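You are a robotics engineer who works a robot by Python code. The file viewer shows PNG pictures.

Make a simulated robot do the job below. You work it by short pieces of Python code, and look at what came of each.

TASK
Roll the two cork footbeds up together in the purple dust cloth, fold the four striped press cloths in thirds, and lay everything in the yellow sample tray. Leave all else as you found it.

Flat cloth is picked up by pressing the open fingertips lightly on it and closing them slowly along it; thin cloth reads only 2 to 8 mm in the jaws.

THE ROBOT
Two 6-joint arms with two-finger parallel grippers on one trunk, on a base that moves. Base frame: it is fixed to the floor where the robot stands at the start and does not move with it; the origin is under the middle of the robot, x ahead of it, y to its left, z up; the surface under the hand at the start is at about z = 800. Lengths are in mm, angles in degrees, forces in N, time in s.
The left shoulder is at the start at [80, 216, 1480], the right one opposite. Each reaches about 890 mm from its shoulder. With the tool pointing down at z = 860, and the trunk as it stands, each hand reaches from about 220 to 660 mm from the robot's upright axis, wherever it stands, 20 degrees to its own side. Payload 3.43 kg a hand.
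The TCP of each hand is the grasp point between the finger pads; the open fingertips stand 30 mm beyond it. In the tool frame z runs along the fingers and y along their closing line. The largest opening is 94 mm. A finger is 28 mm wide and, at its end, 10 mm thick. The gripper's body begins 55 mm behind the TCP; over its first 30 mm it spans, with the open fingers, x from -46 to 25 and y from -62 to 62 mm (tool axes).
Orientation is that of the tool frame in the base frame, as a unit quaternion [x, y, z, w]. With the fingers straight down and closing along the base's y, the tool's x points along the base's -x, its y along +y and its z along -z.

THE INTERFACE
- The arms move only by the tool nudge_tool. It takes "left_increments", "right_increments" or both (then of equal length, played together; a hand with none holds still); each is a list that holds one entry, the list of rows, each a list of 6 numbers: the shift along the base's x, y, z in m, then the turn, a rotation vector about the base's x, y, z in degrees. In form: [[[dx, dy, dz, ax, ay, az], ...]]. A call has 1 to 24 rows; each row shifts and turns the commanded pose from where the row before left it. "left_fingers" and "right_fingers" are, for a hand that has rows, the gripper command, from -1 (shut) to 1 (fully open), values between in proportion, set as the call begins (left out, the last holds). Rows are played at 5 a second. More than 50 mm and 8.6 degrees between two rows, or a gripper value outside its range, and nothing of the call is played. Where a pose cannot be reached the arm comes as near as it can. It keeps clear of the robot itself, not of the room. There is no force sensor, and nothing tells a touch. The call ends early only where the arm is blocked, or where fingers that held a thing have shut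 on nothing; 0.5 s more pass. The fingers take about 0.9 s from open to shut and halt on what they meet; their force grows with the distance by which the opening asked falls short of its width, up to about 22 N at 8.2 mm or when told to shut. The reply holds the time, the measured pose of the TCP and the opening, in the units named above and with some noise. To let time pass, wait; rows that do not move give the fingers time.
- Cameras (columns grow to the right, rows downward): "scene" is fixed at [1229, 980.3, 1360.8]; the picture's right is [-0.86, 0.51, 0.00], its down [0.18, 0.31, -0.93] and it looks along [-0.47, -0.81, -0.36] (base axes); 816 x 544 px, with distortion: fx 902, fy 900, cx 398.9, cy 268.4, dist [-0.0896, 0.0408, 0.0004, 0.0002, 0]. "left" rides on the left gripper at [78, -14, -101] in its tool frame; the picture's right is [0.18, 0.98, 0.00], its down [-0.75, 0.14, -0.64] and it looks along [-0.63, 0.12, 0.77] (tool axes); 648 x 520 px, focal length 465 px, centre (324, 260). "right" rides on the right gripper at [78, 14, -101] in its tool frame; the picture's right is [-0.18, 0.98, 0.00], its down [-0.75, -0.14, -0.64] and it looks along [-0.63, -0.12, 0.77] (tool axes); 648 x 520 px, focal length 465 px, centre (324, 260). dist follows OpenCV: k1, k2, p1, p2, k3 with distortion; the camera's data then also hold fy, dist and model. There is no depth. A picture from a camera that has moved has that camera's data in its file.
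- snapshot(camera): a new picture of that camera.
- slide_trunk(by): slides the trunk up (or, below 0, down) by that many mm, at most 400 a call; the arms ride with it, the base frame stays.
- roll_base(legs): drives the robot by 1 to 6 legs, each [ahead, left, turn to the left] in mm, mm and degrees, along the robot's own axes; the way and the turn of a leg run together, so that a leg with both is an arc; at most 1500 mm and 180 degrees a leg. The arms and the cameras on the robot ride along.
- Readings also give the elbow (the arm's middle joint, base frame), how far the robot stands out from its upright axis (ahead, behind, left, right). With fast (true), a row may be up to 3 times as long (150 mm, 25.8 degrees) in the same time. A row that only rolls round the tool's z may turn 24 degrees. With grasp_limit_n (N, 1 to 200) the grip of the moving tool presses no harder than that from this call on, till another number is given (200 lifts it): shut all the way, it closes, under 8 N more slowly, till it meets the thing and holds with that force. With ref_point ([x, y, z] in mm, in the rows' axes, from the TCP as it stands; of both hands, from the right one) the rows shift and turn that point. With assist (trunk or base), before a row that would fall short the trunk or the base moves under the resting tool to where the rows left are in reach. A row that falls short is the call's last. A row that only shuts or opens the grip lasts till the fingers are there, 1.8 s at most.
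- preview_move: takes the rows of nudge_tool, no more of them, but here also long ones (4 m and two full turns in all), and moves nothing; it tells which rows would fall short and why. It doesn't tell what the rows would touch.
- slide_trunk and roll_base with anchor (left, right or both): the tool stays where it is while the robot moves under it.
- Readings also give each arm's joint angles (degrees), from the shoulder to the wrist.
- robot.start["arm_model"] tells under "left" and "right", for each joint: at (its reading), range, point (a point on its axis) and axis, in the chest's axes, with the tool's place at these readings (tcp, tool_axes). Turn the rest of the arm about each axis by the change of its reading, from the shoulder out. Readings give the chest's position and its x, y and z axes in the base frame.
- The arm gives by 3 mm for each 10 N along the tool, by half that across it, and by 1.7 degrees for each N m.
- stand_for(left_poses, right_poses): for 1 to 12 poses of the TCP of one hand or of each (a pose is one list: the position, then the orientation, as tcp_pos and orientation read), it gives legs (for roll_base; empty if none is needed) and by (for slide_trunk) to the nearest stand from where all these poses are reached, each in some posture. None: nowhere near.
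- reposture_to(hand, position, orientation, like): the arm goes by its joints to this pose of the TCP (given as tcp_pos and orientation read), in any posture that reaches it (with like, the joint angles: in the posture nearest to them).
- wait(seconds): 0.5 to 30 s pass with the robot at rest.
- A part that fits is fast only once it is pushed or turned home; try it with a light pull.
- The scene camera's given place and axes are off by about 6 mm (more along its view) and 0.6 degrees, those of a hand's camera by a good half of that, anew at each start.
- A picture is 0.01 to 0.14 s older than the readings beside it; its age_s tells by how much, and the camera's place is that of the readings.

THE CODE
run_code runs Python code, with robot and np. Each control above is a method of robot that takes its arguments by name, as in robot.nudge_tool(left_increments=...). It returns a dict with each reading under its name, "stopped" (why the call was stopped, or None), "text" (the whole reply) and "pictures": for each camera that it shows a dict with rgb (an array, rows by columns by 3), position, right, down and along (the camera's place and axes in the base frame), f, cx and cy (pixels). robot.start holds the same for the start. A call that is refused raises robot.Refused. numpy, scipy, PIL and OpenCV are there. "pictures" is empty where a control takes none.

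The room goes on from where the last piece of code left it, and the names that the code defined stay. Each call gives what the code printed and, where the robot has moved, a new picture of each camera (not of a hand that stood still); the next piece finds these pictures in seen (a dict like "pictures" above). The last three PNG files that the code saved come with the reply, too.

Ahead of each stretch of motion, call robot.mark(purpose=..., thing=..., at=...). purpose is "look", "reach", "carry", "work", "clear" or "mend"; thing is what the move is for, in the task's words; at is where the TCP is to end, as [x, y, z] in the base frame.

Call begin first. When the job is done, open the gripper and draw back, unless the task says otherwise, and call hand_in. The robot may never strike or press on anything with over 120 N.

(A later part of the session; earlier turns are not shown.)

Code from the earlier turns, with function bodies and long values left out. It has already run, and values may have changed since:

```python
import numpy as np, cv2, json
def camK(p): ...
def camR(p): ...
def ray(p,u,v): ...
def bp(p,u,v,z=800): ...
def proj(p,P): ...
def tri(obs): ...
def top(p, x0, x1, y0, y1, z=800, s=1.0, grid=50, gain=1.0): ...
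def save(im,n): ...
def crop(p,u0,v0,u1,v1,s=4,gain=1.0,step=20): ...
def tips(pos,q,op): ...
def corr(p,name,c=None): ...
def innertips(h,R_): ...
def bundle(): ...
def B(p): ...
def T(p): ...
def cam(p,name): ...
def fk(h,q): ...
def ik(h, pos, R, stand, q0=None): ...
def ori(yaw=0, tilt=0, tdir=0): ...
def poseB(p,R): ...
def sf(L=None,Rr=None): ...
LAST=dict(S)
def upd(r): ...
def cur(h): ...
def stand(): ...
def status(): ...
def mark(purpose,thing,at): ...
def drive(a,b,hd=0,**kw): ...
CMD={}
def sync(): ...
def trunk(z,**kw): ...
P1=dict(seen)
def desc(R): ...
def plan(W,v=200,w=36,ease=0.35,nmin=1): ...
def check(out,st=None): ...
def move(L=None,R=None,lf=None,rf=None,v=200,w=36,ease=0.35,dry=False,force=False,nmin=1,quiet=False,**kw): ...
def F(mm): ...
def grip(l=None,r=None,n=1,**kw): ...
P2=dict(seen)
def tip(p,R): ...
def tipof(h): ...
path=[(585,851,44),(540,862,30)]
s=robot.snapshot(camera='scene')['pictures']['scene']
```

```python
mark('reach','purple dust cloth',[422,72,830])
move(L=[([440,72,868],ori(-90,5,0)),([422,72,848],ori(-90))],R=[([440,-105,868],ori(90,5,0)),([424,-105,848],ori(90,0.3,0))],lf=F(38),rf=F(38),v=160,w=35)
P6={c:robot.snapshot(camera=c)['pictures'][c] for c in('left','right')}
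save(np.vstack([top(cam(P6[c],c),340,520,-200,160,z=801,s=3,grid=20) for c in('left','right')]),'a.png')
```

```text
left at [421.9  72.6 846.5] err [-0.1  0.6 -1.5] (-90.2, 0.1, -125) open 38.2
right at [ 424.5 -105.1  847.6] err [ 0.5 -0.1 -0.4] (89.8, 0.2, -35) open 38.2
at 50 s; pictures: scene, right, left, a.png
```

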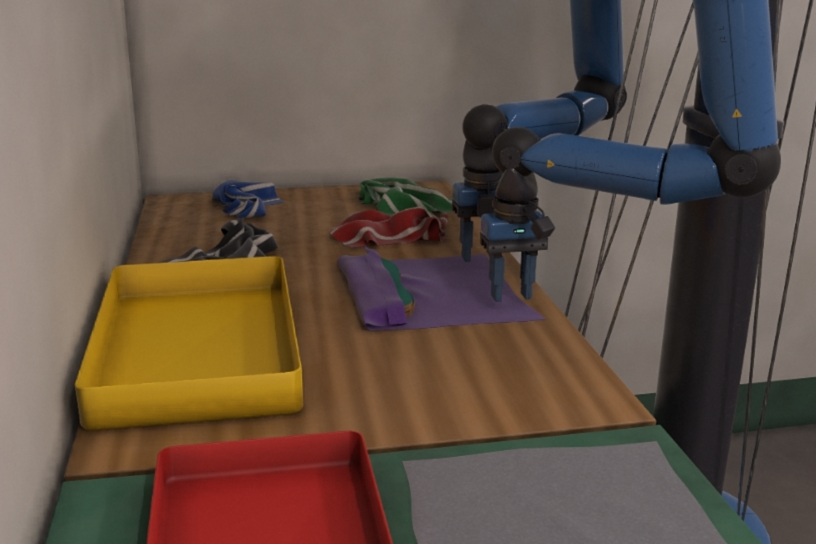

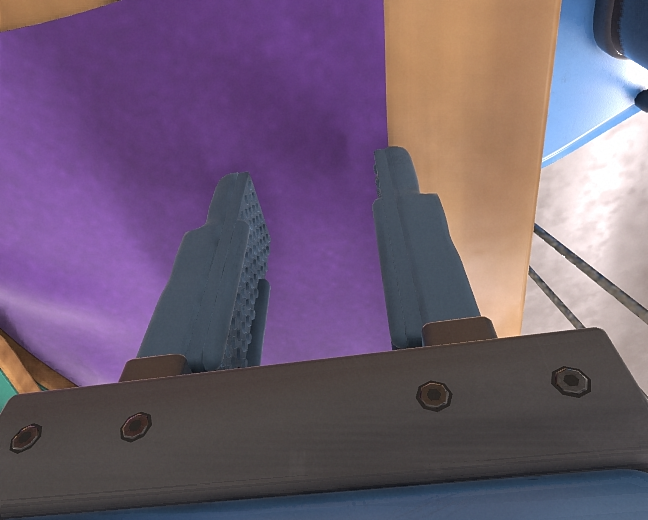

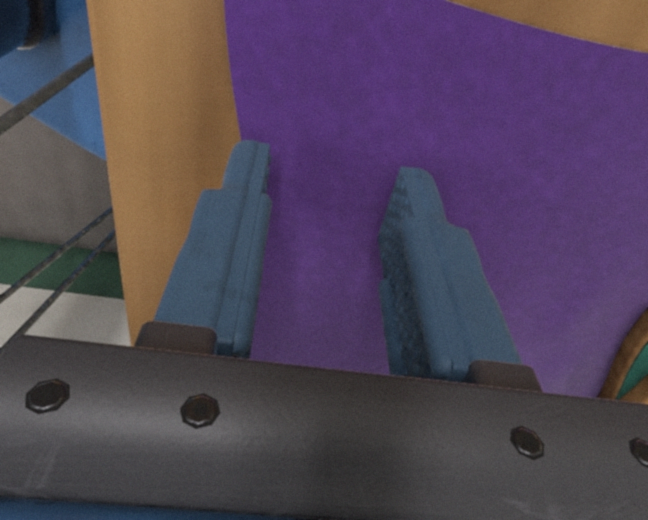

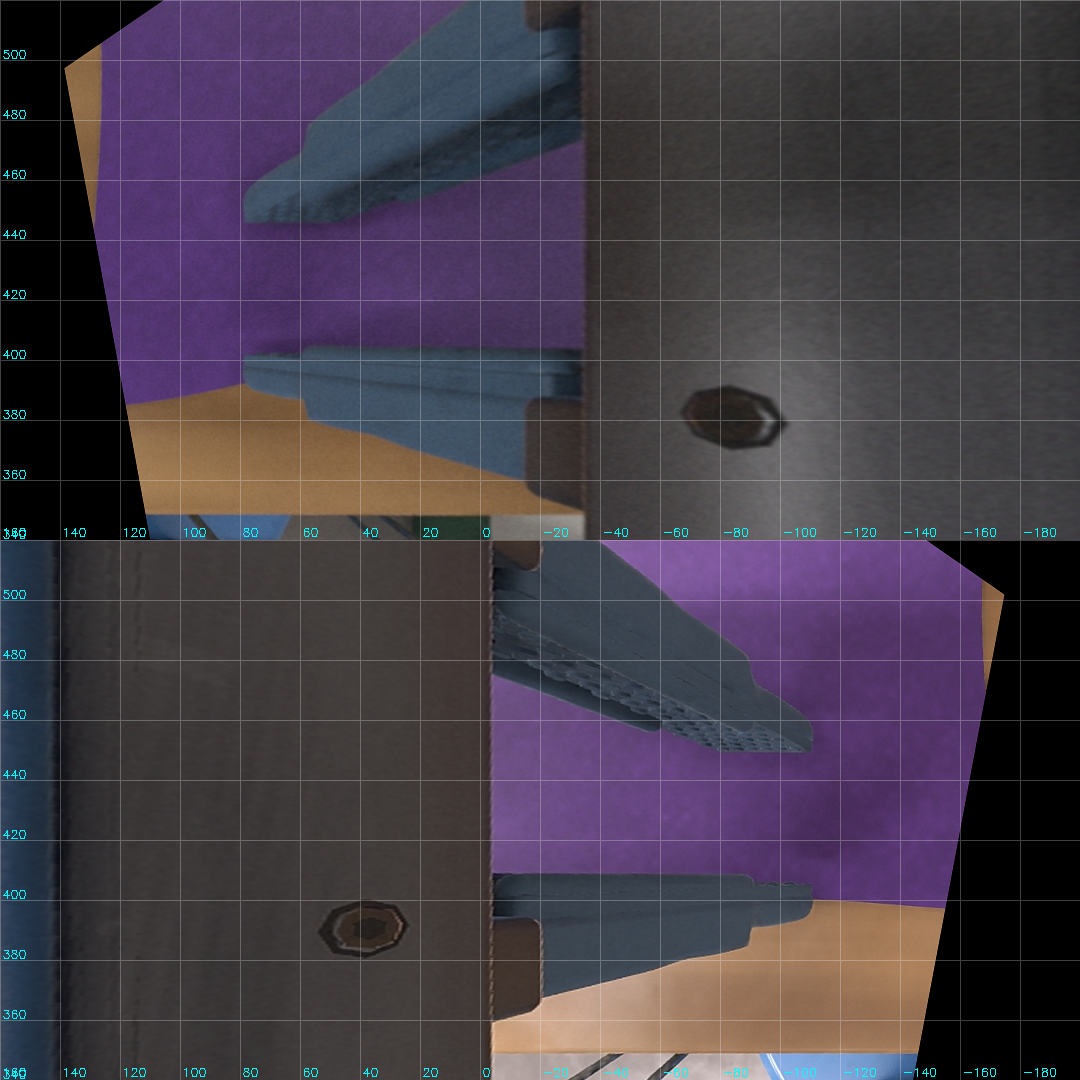

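```python
def shift(L=None,R=None,lf=None,rf=None,n=1,**kw):
    a=dict(kw)
    for h,d,f in(('left',L,lf),('right',R,rf)):
        if d is None: continue
        d=np.array(d,float); a[h+'_increments']=[[list(B(d)/1000/n)+[0,0,0]]*n]; CMD[h]=(CMD[h][0]+d,CMD[h][1])
        if f is not None: a[h+'_fingers']=float(f)
    r=upd(robot.nudge_tool(**a)); return r
def pinch(ops,dl=None,dr=None):
    # ops: openings from the present one down to 0; dl, dr: direction in which the TCP follows (zeros: none)
    for o0,o1 in zip(ops[:-1],ops[1:]):
        k=(o0-max(o1,2))/2
        shift(L=None if dl is None else np.array(dl)*k,R=None if dr is None else np.array(dr)*k,lf=F(o1),rf=F(o1),n=2 if o1>0 else 3)
        print('open',LAST['left_opening'],LAST['right_opening'],end='; ')
    print()
move(L=[([421,72,836],None),([421,72,829],None)],R=[([426,-105,836],None),([426,-105,828],None)],v=[70,30])
mark('work','purple dust cloth',[440,72,831])
pinch([38,27,16],[1,0,0],[1,0,0]); status()
```

```text
left at [420.7  72.8 831.2] err [-0.3  0.8  2.2] (-90.2, 0.1, -35) open 38.2
right at [ 426.5 -104.7  831.1] err [0.5 0.3 3.1] (89.8, 0.0, 0) open 38.2
open 25.9 25.9; open 16.2 16.6; 
left [431.4  71.9 831.2] (-90.2, 0.3, -62) open 16.2 q [-32.2, -17.7, 0.0, 108.5, 0.1, -90.6, -57.7]
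right [ 436.5 -105.   831.1] (89.8, 0.3, 28) open 16.6 q [-30.4, -17.4, 0.0, 108.2, 0.0, -90.7, -59.6]
stand [ 144.1  -12.4   -0.3 1425.1] clock 53.7
at 54 s; pictures: scene, right, left
```

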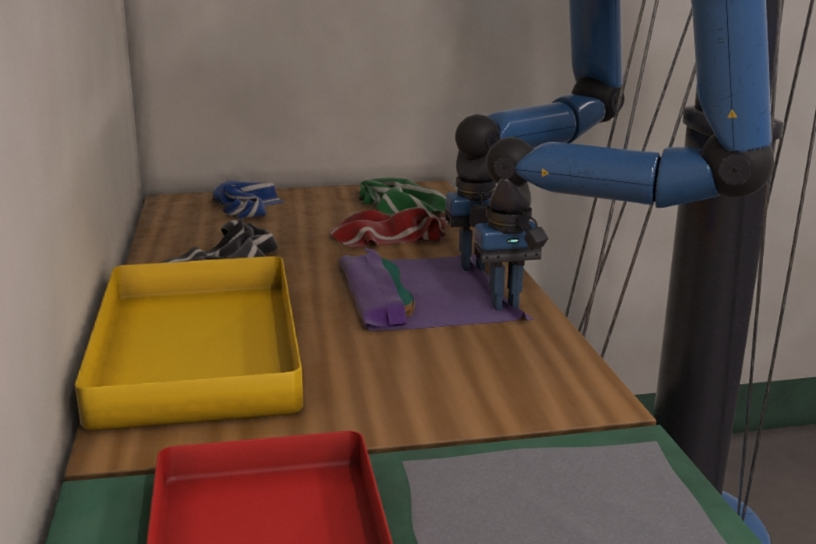

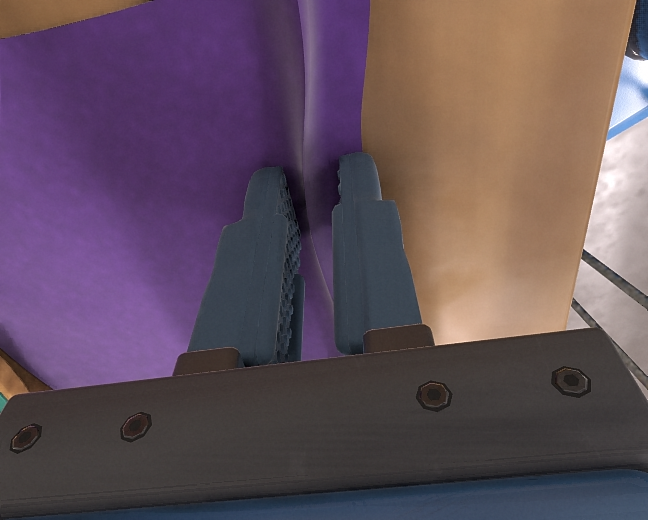

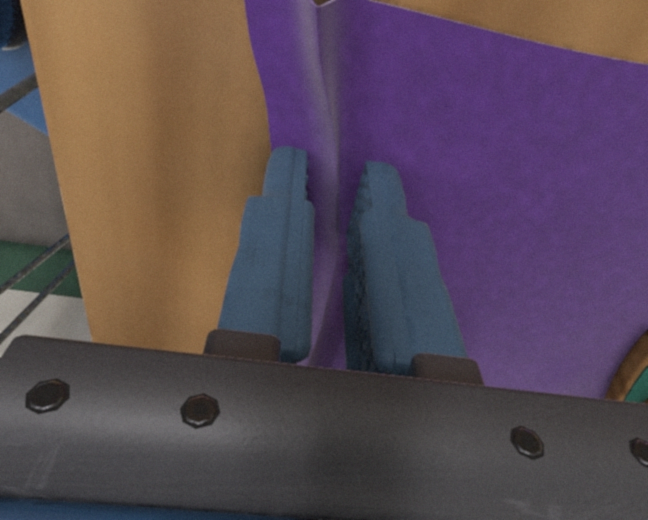

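```python
pinch([16,0],[1,0,0],[1,0,0])
mark('work','purple dust cloth',[678,72,840])
path=[(456,838),(505,888),(570,905),(630,886),(668,848),(678,812)]
move(L=[tip([a,72,z],ori(-90)) for a,z in path],R=[tip([a+(2 if a<500 else 0),-105,z],ori(90)) for a,z in path],v=[110,140,140,140,100,60])
s=robot.snapshot(camera='scene')['pictures']['scene']
save(crop(s,280,200,560,350,s=5,gain=1.8),'a.png')
```

```text
open 2.2 2.2; 
left at [678.6  72.2 840.1] err [ 0.6  0.2 -1.9] (-90.2, 0.1, -35) open 2.2
right at [ 677.8 -105.   841.5] err [-0.2  0.  -0.5] (89.8, 0.1, 55) open 2.2
at 60 s; pictures: scene, right, left, a.png
```

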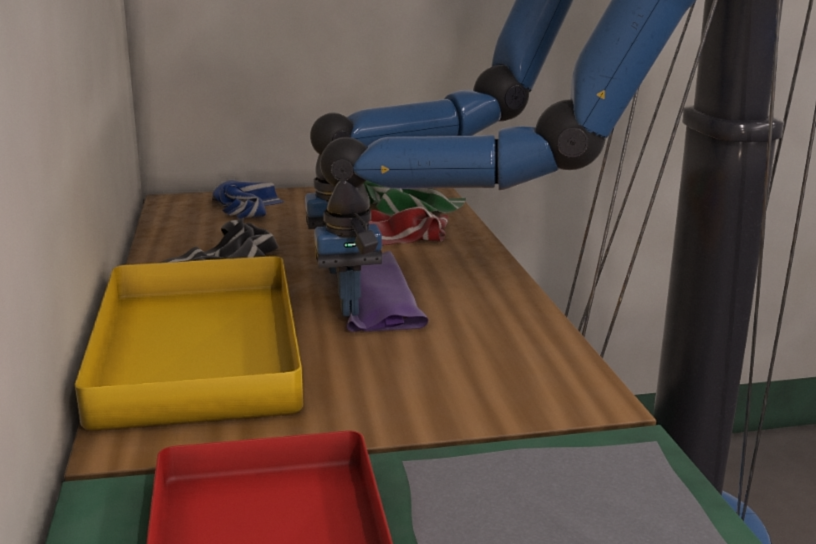

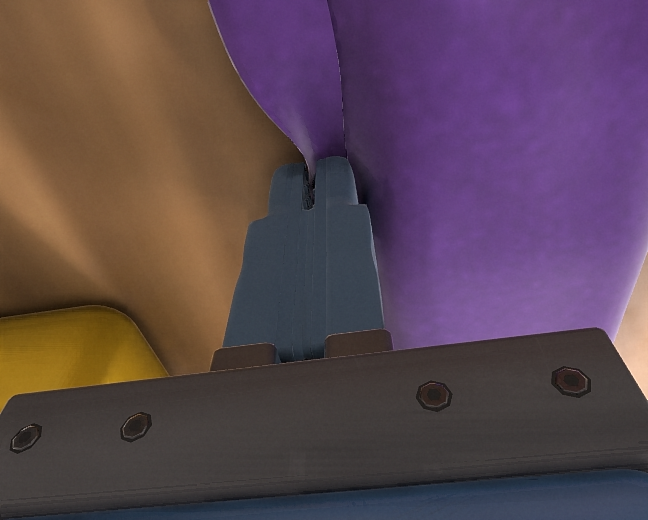

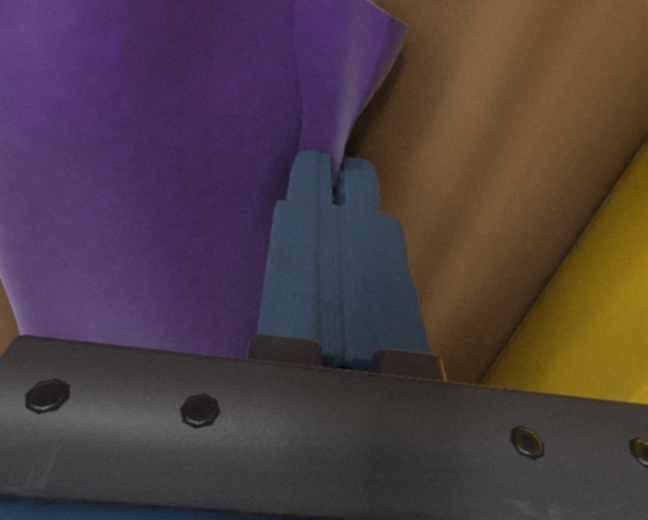

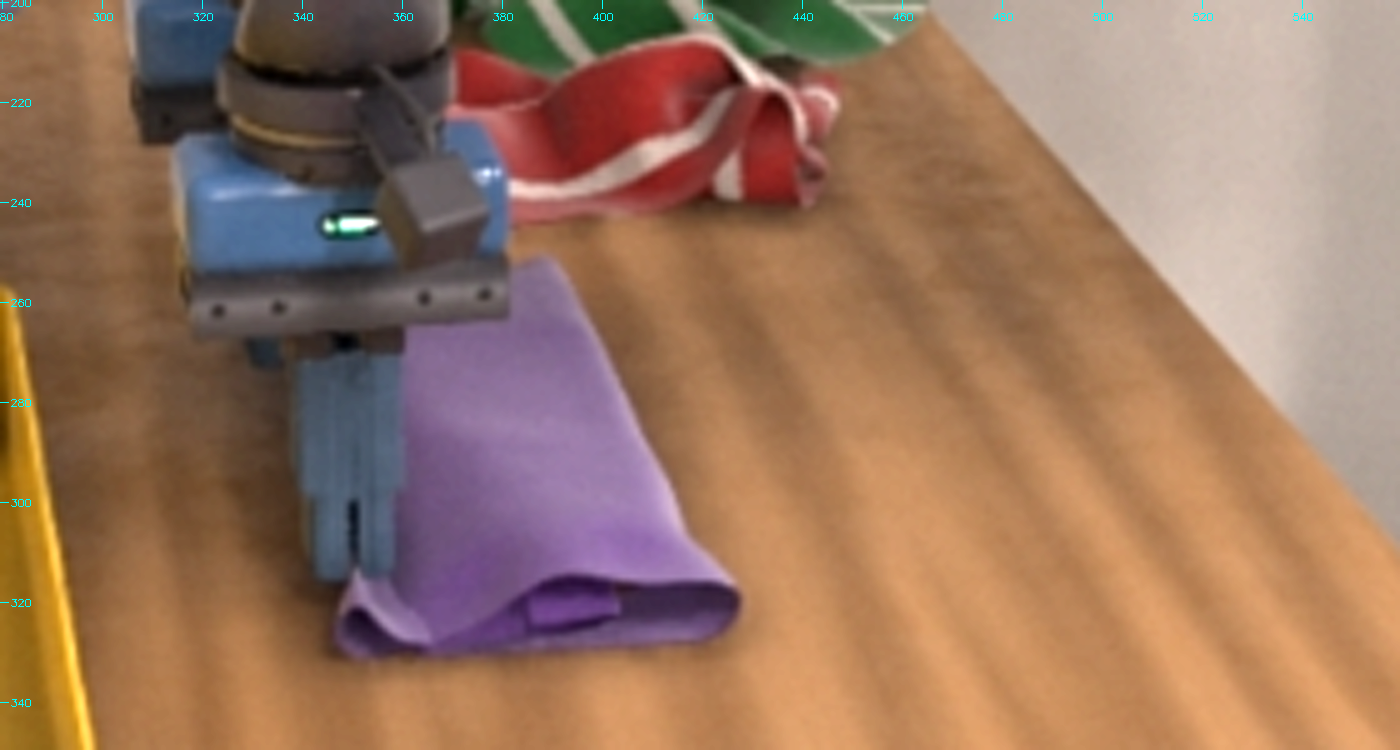

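```python
save(np.hstack([top(cam(s,'scene'),520,720,-220,180,z=812,s=2.2,grid=20,gain=1.6)]),'a.png')
save(np.vstack([top(cam(seen[c],c),520,720,-220,180,z=815,s=2.2,grid=20,gain=1.3) for c in('left','right')]),'b.png')
```

```text
at 60 s; pictures: a.png, b.png
```

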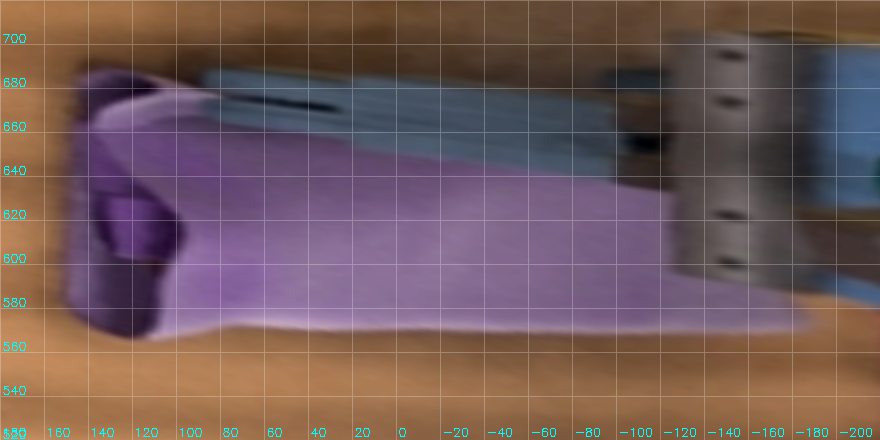

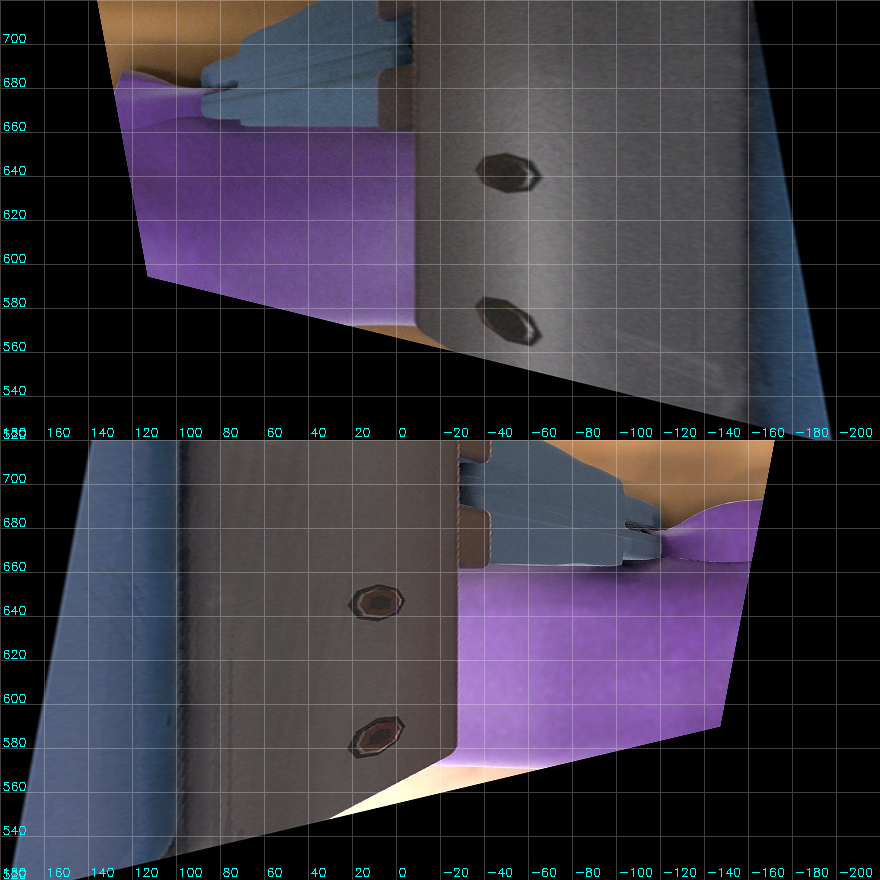

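```python
mark('clear','purple dust cloth',[690,72,890])
shift(L=[10,0,0],R=[10,0,0],lf=F(22),rf=F(22),n=3)
move(L=[([692,72,860],None),([675,72,895],None)],R=[([692,-105,860],None),([675,-105,895],None)],v=[80,120])
s=robot.snapshot(camera='scene')['pictures']['scene']
save(crop(s,280,200,560,350,s=5,gain=1.8),'a.png')
```

```text
left at [675.   73.1 892.8] err [-0.   1.1 -2.2] (-90.2, 0.1, -35) open 22.0
right at [ 674.3 -104.9  894.2] err [-0.7  0.1 -0.8] (89.8, 0.1, 55) open 22.0
at 62 s; pictures: scene, right, left, a.png
```

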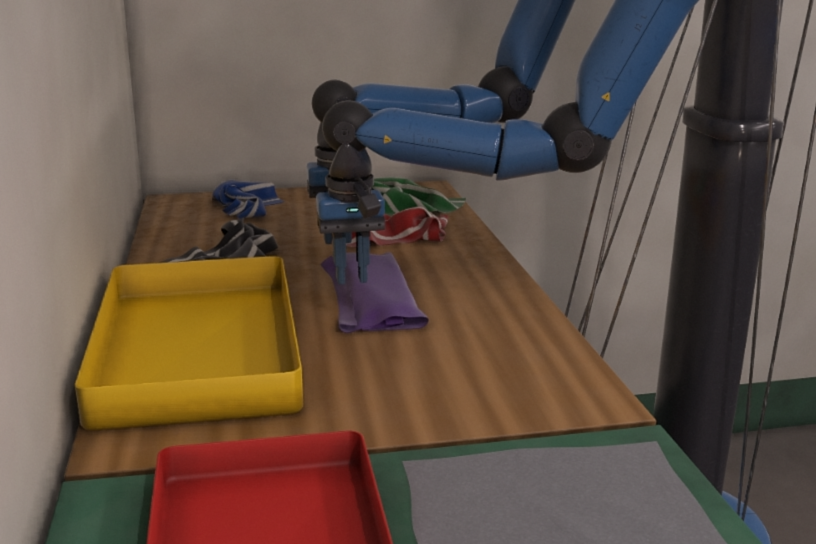

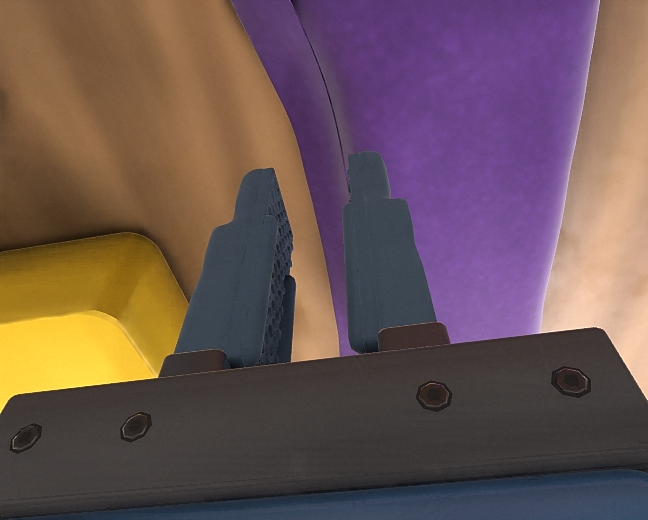

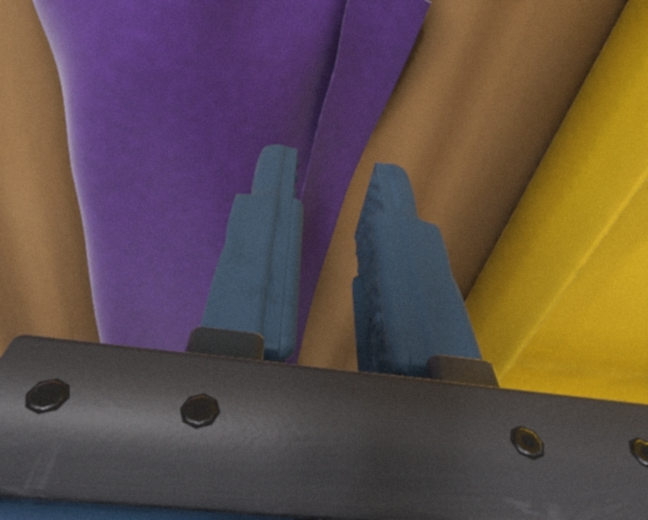

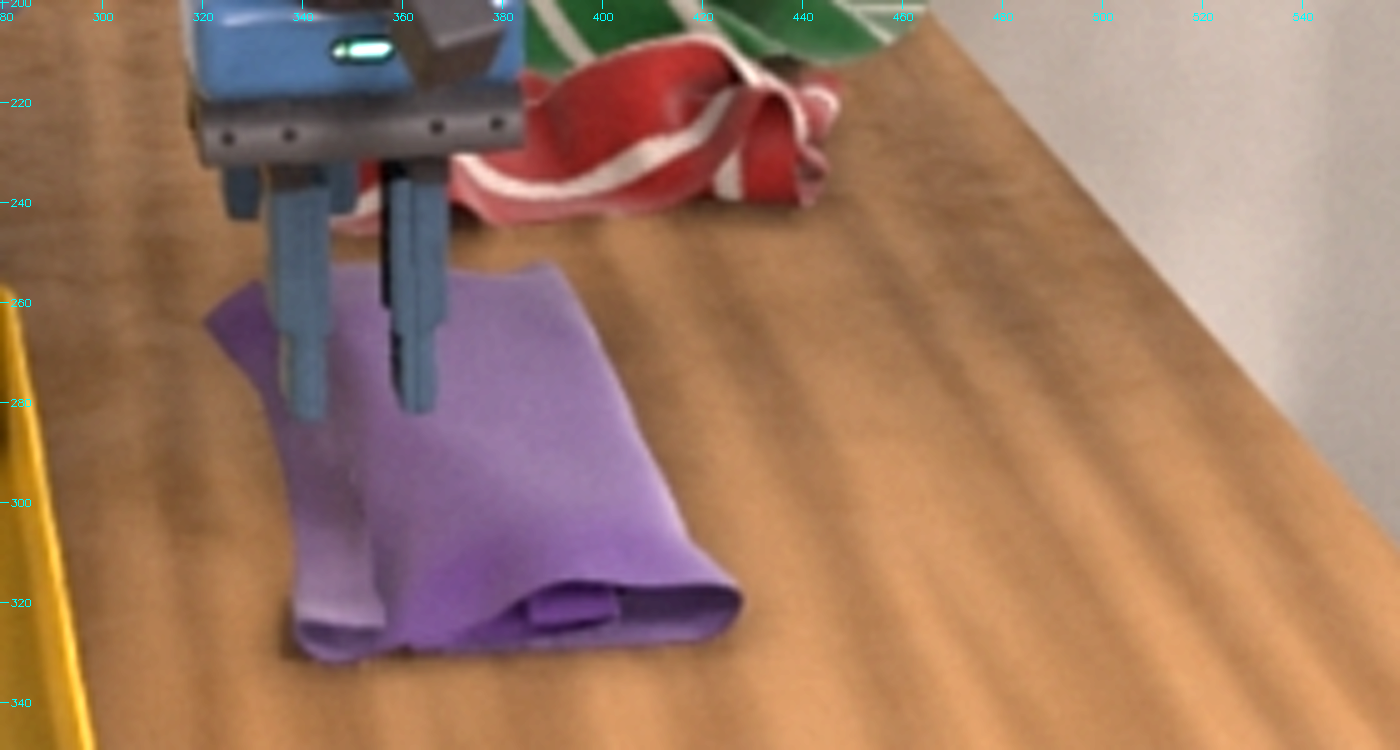

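```python
mark('reach','rolled footbeds',[616,-20,835])
move(L=[([660,50,895],ori(-90)),([616,-20,872],ori(-90))],R=[([630,-165,925],ori(90)),([560,-215,955],ori(90))],lf=1,v=170)
P7={c:robot.snapshot(camera=c)['pictures'][c] for c in('left','right')}
save(top(cam(P7['left'],'left'),520,720,-200,100,z=815,s=3,grid=20,gain=1.3),'a.png')
```

```text
left at [615.8 -19.  869.7] err [-0.2  1.  -2.3] (-90.2, 0.0, 0) open 94.0
right at [ 559.3 -214.5  954.3] err [-0.7  0.5 -0.7] (89.8, 0.2, 55) open 22.0
at 64 s; pictures: scene, right, left, a.png
```

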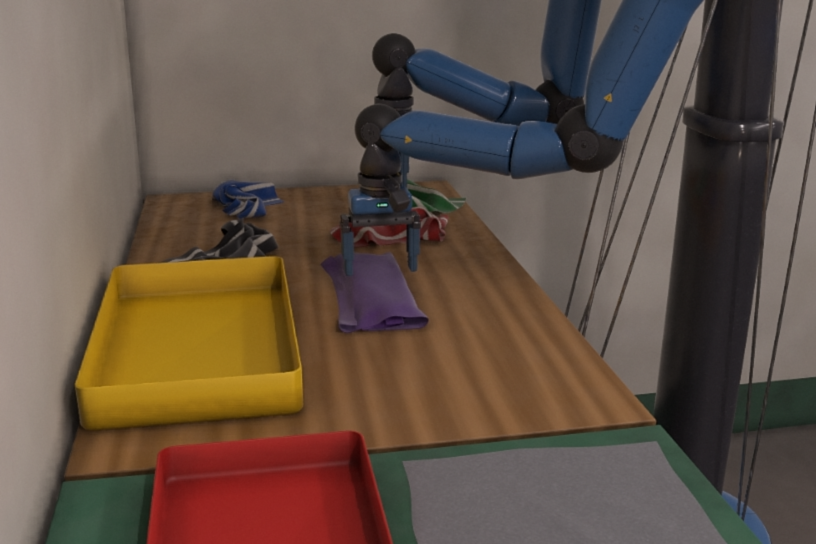

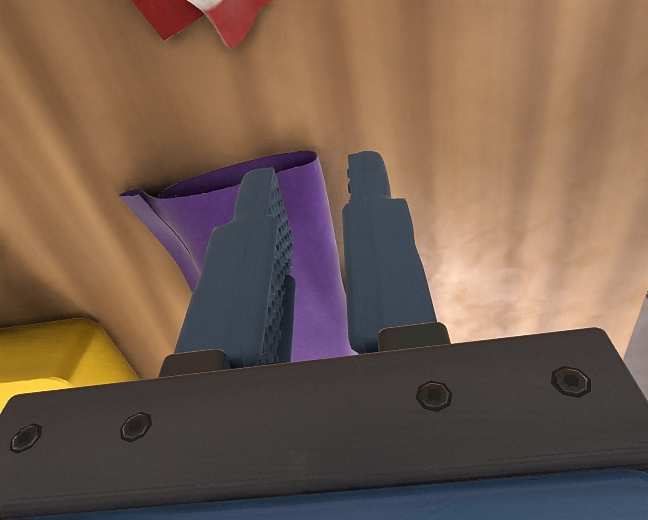

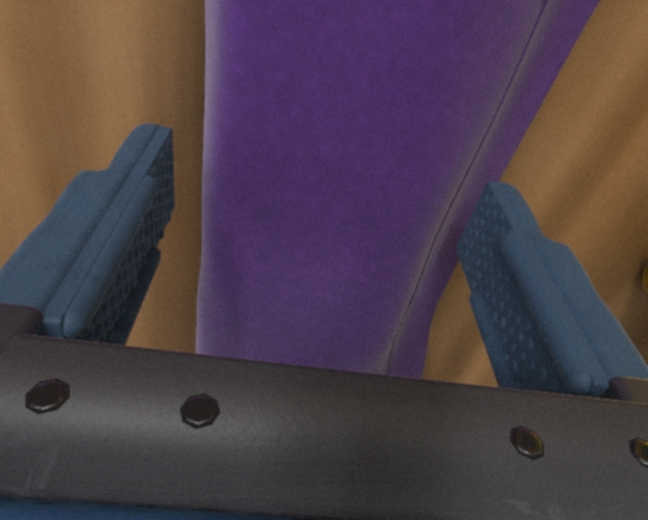

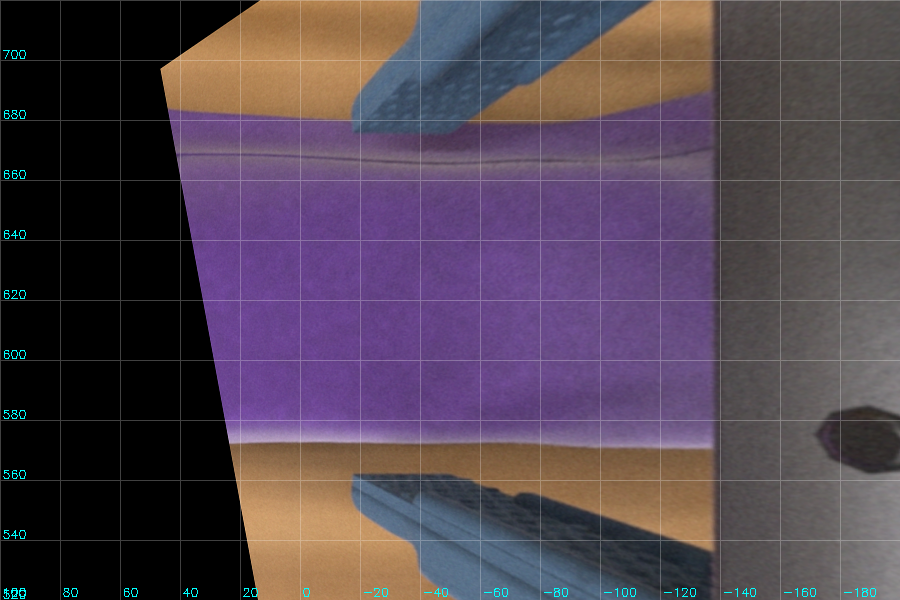

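```python
move(L=[([614,-21,838.5],None)],v=60)
grip(l=-1,grasp_limit_n=16)
mark('work','rolled footbeds',[700,-20,840])
assert 60<LAST['left_opening']<90
move(L=[([612,-21,900],None)],v=90)
s=robot.snapshot(camera='scene')['pictures']['scene']
save(crop(s,280,190,560,340,s=5,gain=1.8),'a.png')
```

```text
left at [613.8 -20.6 836.6] err [-0.2  0.4 -1.9] (-90.2, 0.0, 0) open 94.0
open 76.0 22.0
left at [612.5 -20.9 898.4] err [ 0.5  0.1 -1.6] (-90.2, 0.2, -80) open 75.2
at 69 s; pictures: scene, left, a.png
```

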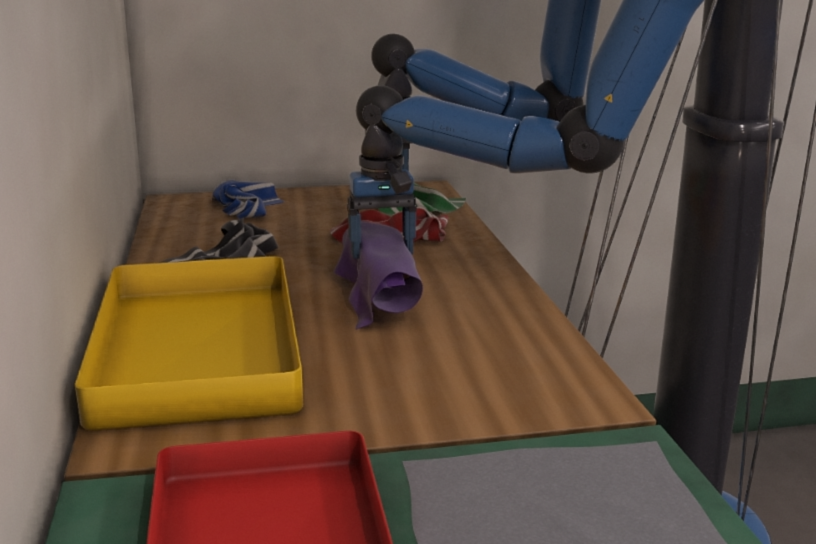

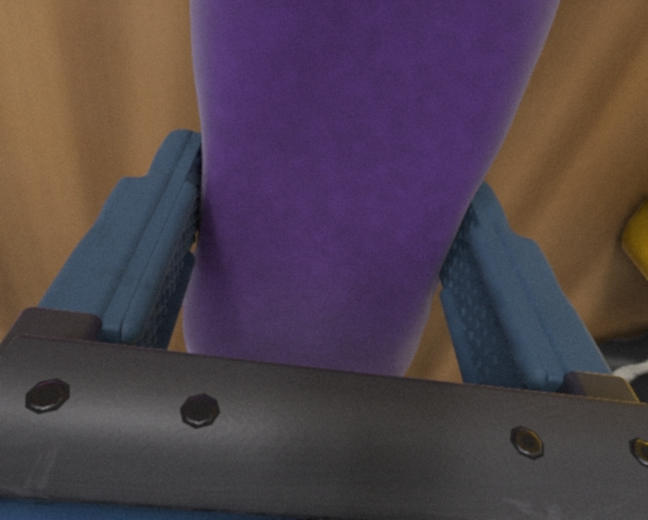

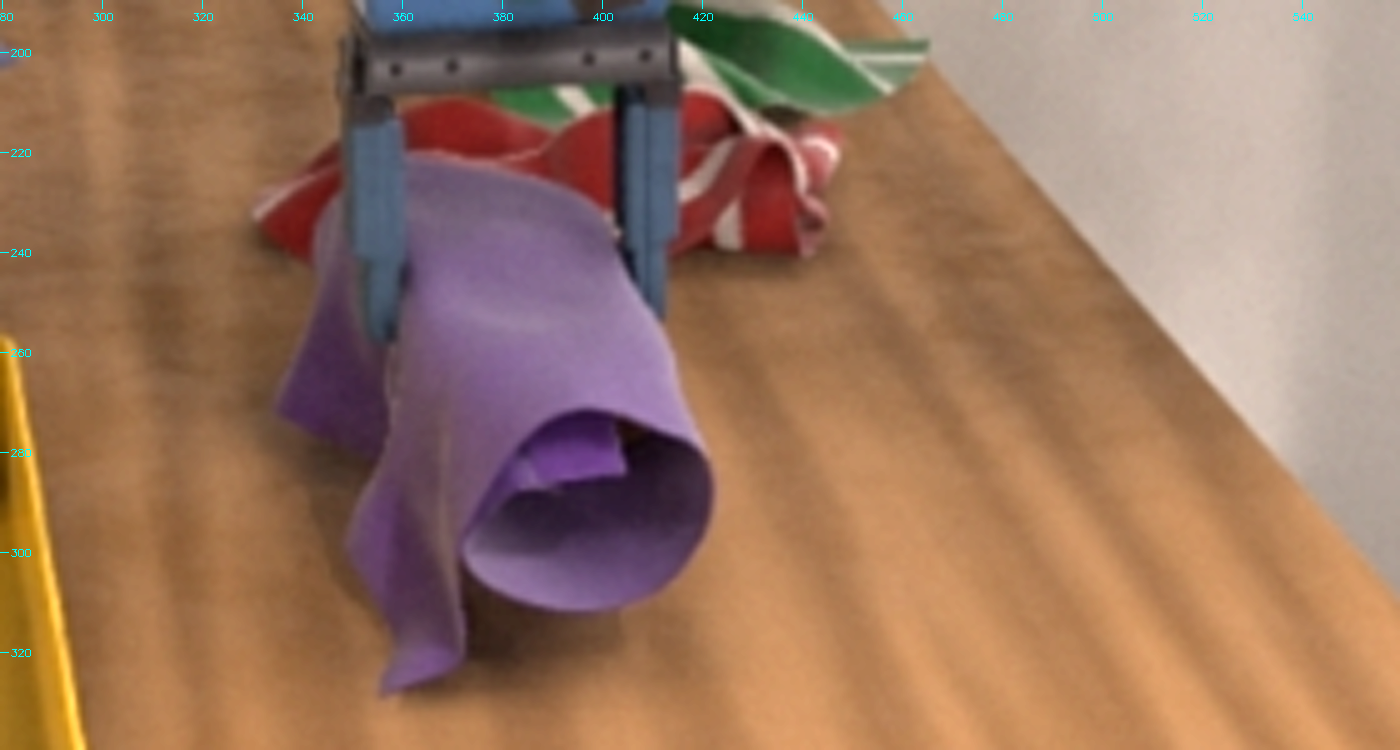

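```python
move(L=[([638,-21,886],None),([668,-21,868],None),([692,-21,849],None),([701,-21,840],None)],v=80)
s=robot.snapshot(camera='scene')['pictures']['scene']
save(crop(s,250,200,530,350,s=5,gain=1.8),'a.png')
```

```text
left at [701.2 -20.3 839.7] err [ 0.2  0.7 -0.3] (-90.0, 0.2, 10) open 75.2
at 72 s; pictures: scene, left, a.png
```

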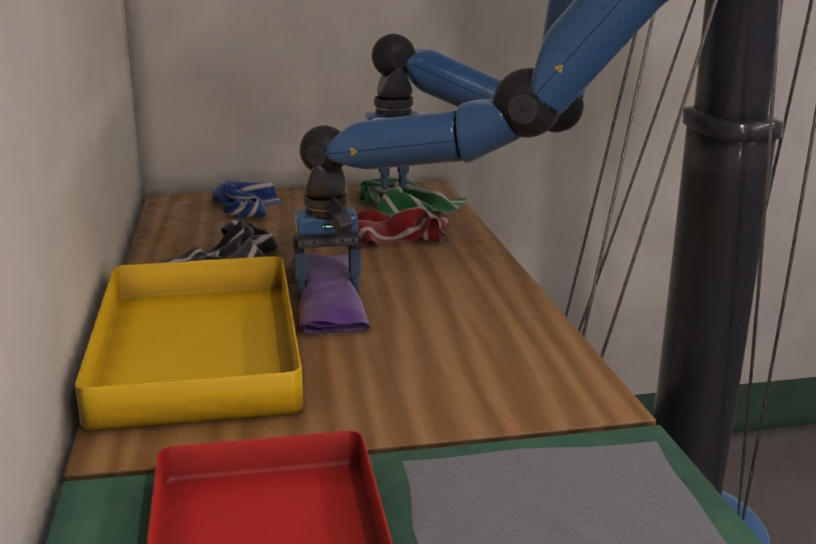

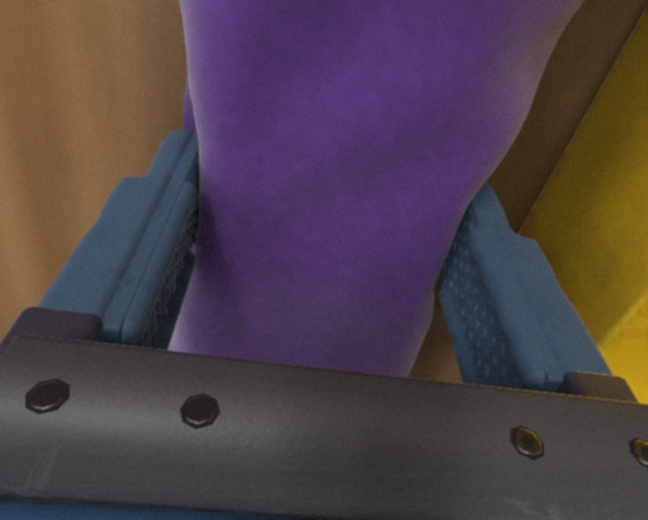

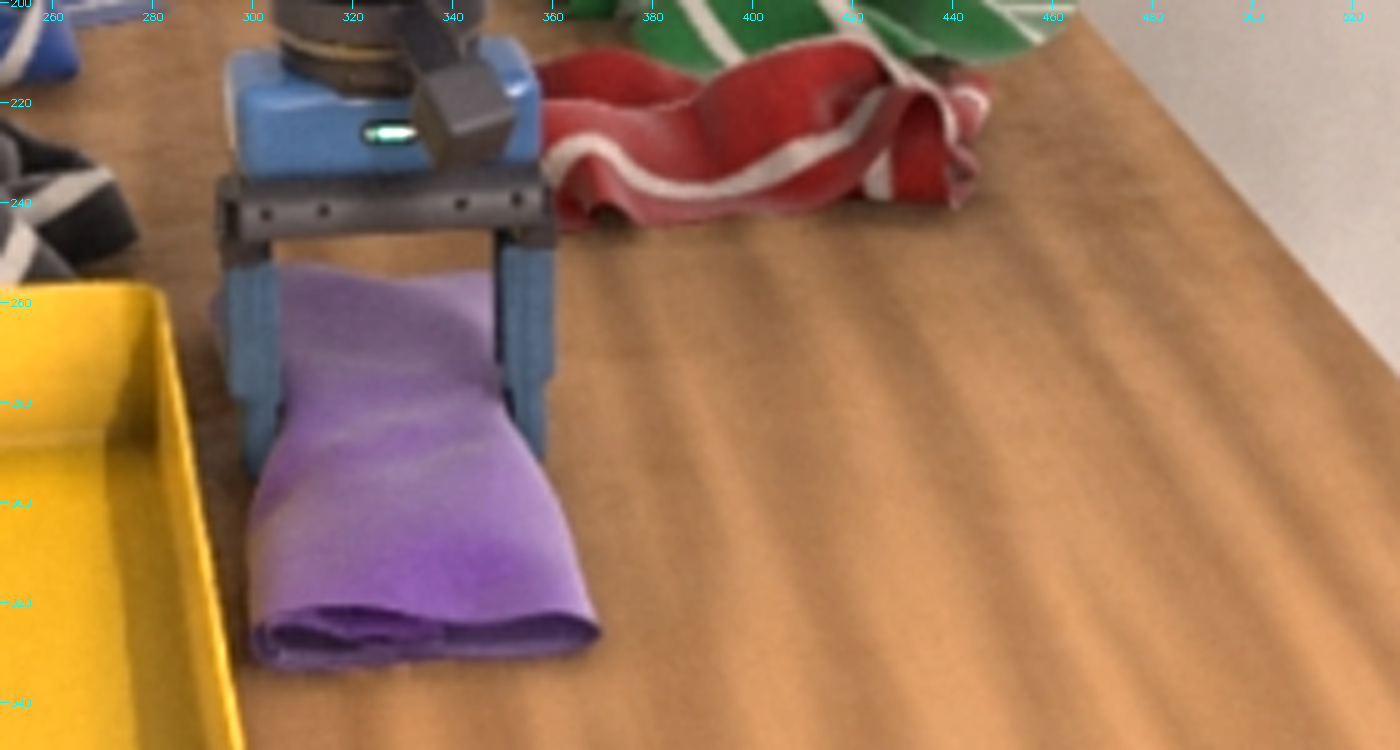

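```python
mark('clear','rolled footbeds',[620,30,950])
grip(l=F(90))
move(L=[([700,-21,880],None),([610,45,945],ori(-80))],v=[110,200])
mark('reach','red press cloth',[625,-255,900])
drive(150,-262); status()
P8={c:robot.snapshot(camera=c)['pictures'][c] for c in('left','right','scene')}
save(np.hstack([top(cam(P8[c],c),360,780,-560,-160,z=805,s=2,grid=20,gain=1.3) for c in('left','right')]),'a.png')
```

```text
open 90.4 22.0
left at [610.3  45.3 942.6] err [ 0.3  0.3 -2.4] (-80.0, 0.3, -147) open 90.4
left [ 618.1 -200.5  943. ] (-79.5, 0.2, -165) open 90.4 q [-22.1, 10.7, 0.0, 99.0, 0.2, -109.9, -57.6]
right [ 569.7 -460.6  953.8] (90.3, 0.2, 100) open 22.0 q [-2.5, -1.1, 0.0, 115.5, 0.1, -114.3, -87.5]
stand [ 154.6 -262.1   -0.1 1425. ] clock 76.7
at 77 s; pictures: scene, right, left, a.png
```

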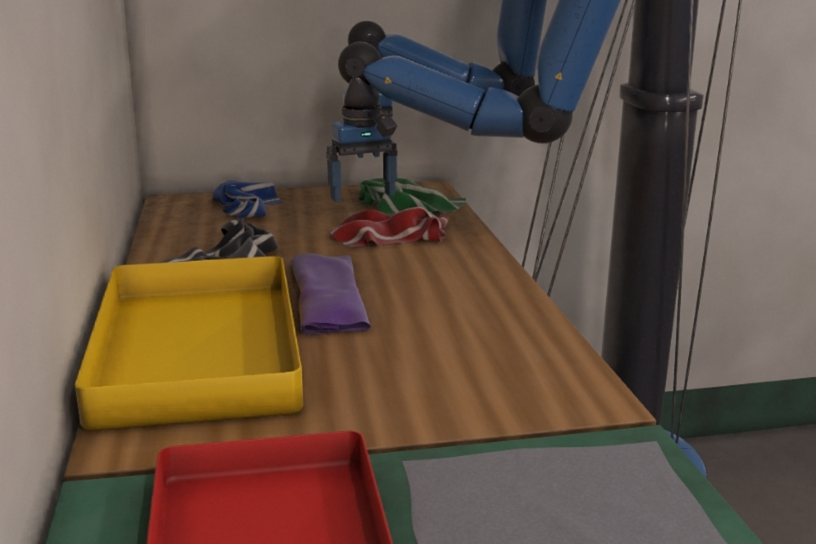

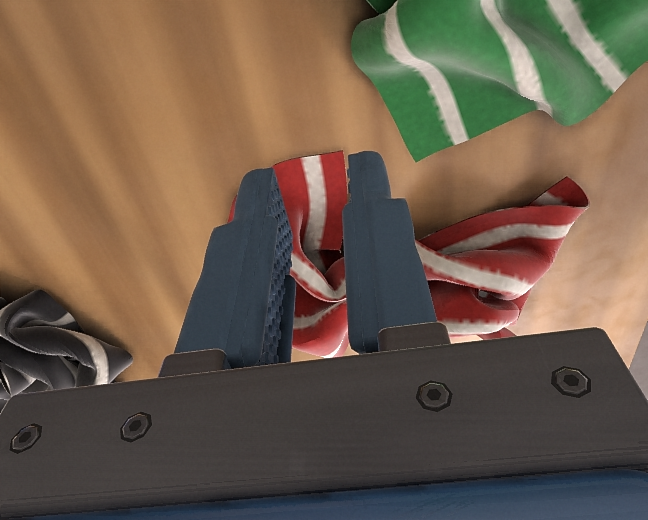

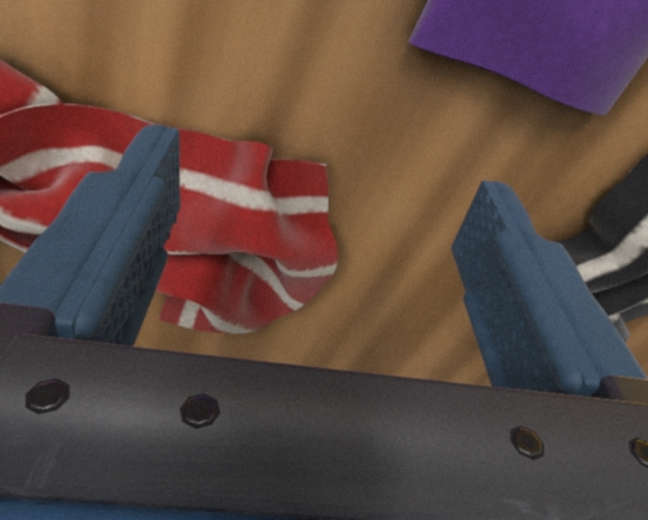

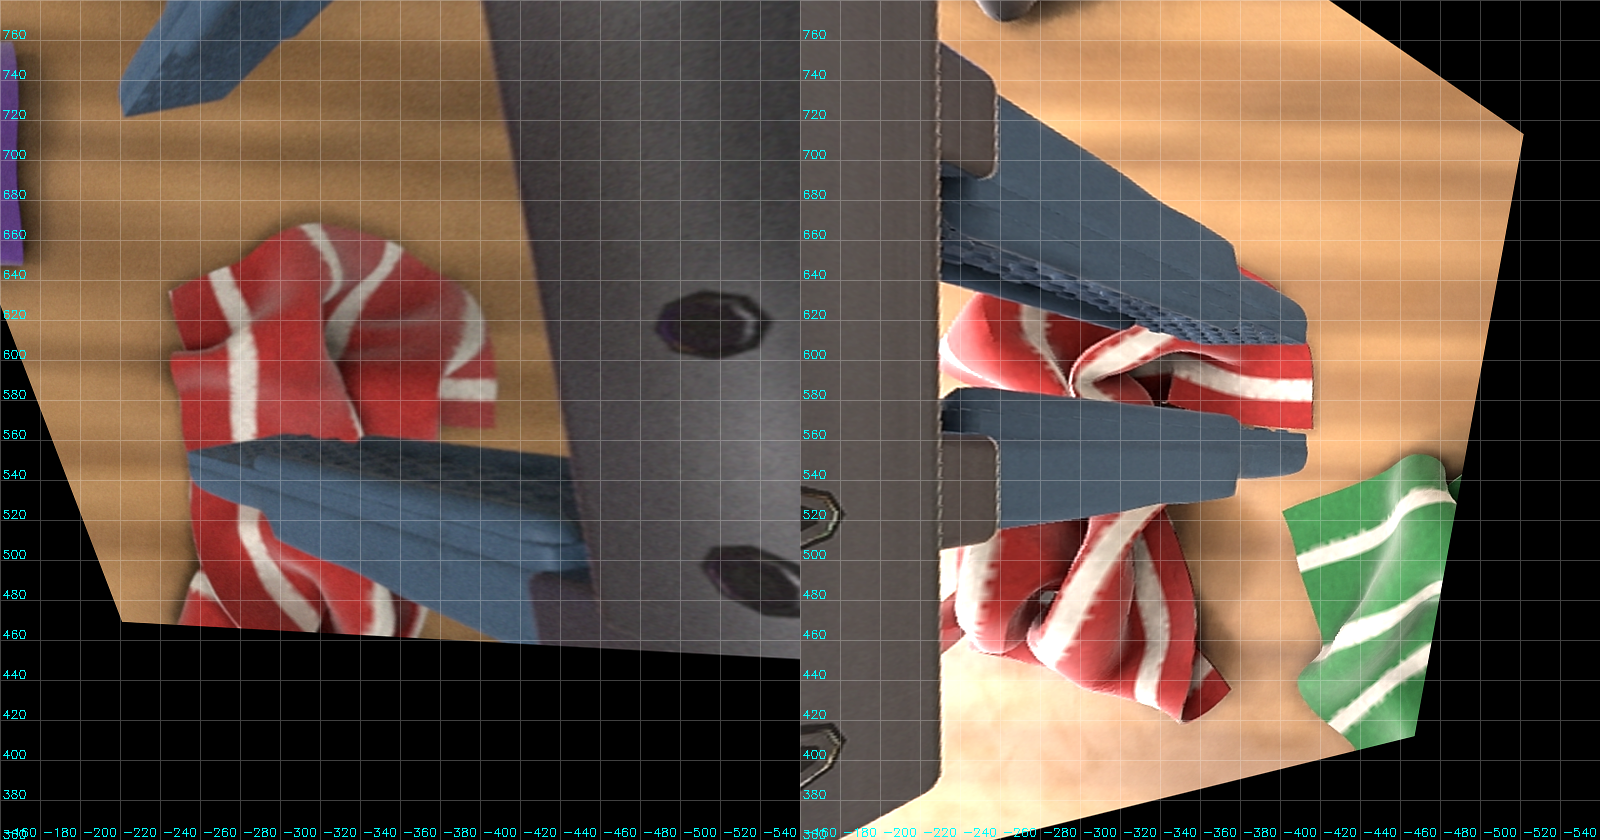

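```python
def TR(*obs):
    X,res=tri([(cam(p[n],n),u,v) for p,n,u,v in obs]); print(X.round(1),res); return X
TR((P8,'left',327.5,163.5),(P1,'right',351,179.5),(P2,'right',357,220.5),(P7,'right',166,41))
TR((P8,'right',342.5,150.5),(P1,'right',100,131),(P2,'right',65.5,168.5),(P8,'left',160,320))
TR((P8,'left',270,145),(P1,'right',353,143.5),(P2,'right',360,184),(P7,'right',232,48))
save(crop(P8['left'],130,100,370,350,s=4,gain=1.5),'a.png')
save(crop(P2['right'],40,0,400,300,s=3,gain=1.1),'b.png')
```

```text
[ 635.  -245.5  802.5] [array([-2. , -0.1]), array([ 1.6, -0.7]), array([0.7, 0.1]), array([-3.3, -2.2])]
[ 566.  -413.5  799.8] [array([-0.1, -0.4]), array([0.2, 0.3]), array([0.6, 0.3]), array([-0.8, -0.1])]
[ 600.3 -239.4  815.9] [array([-2.8, -0.7]), array([ 1.7, -0.4]), array([0.8, 0.1]), array([-3.7, -2.5])]
at 77 s; pictures: a.png, b.png
```

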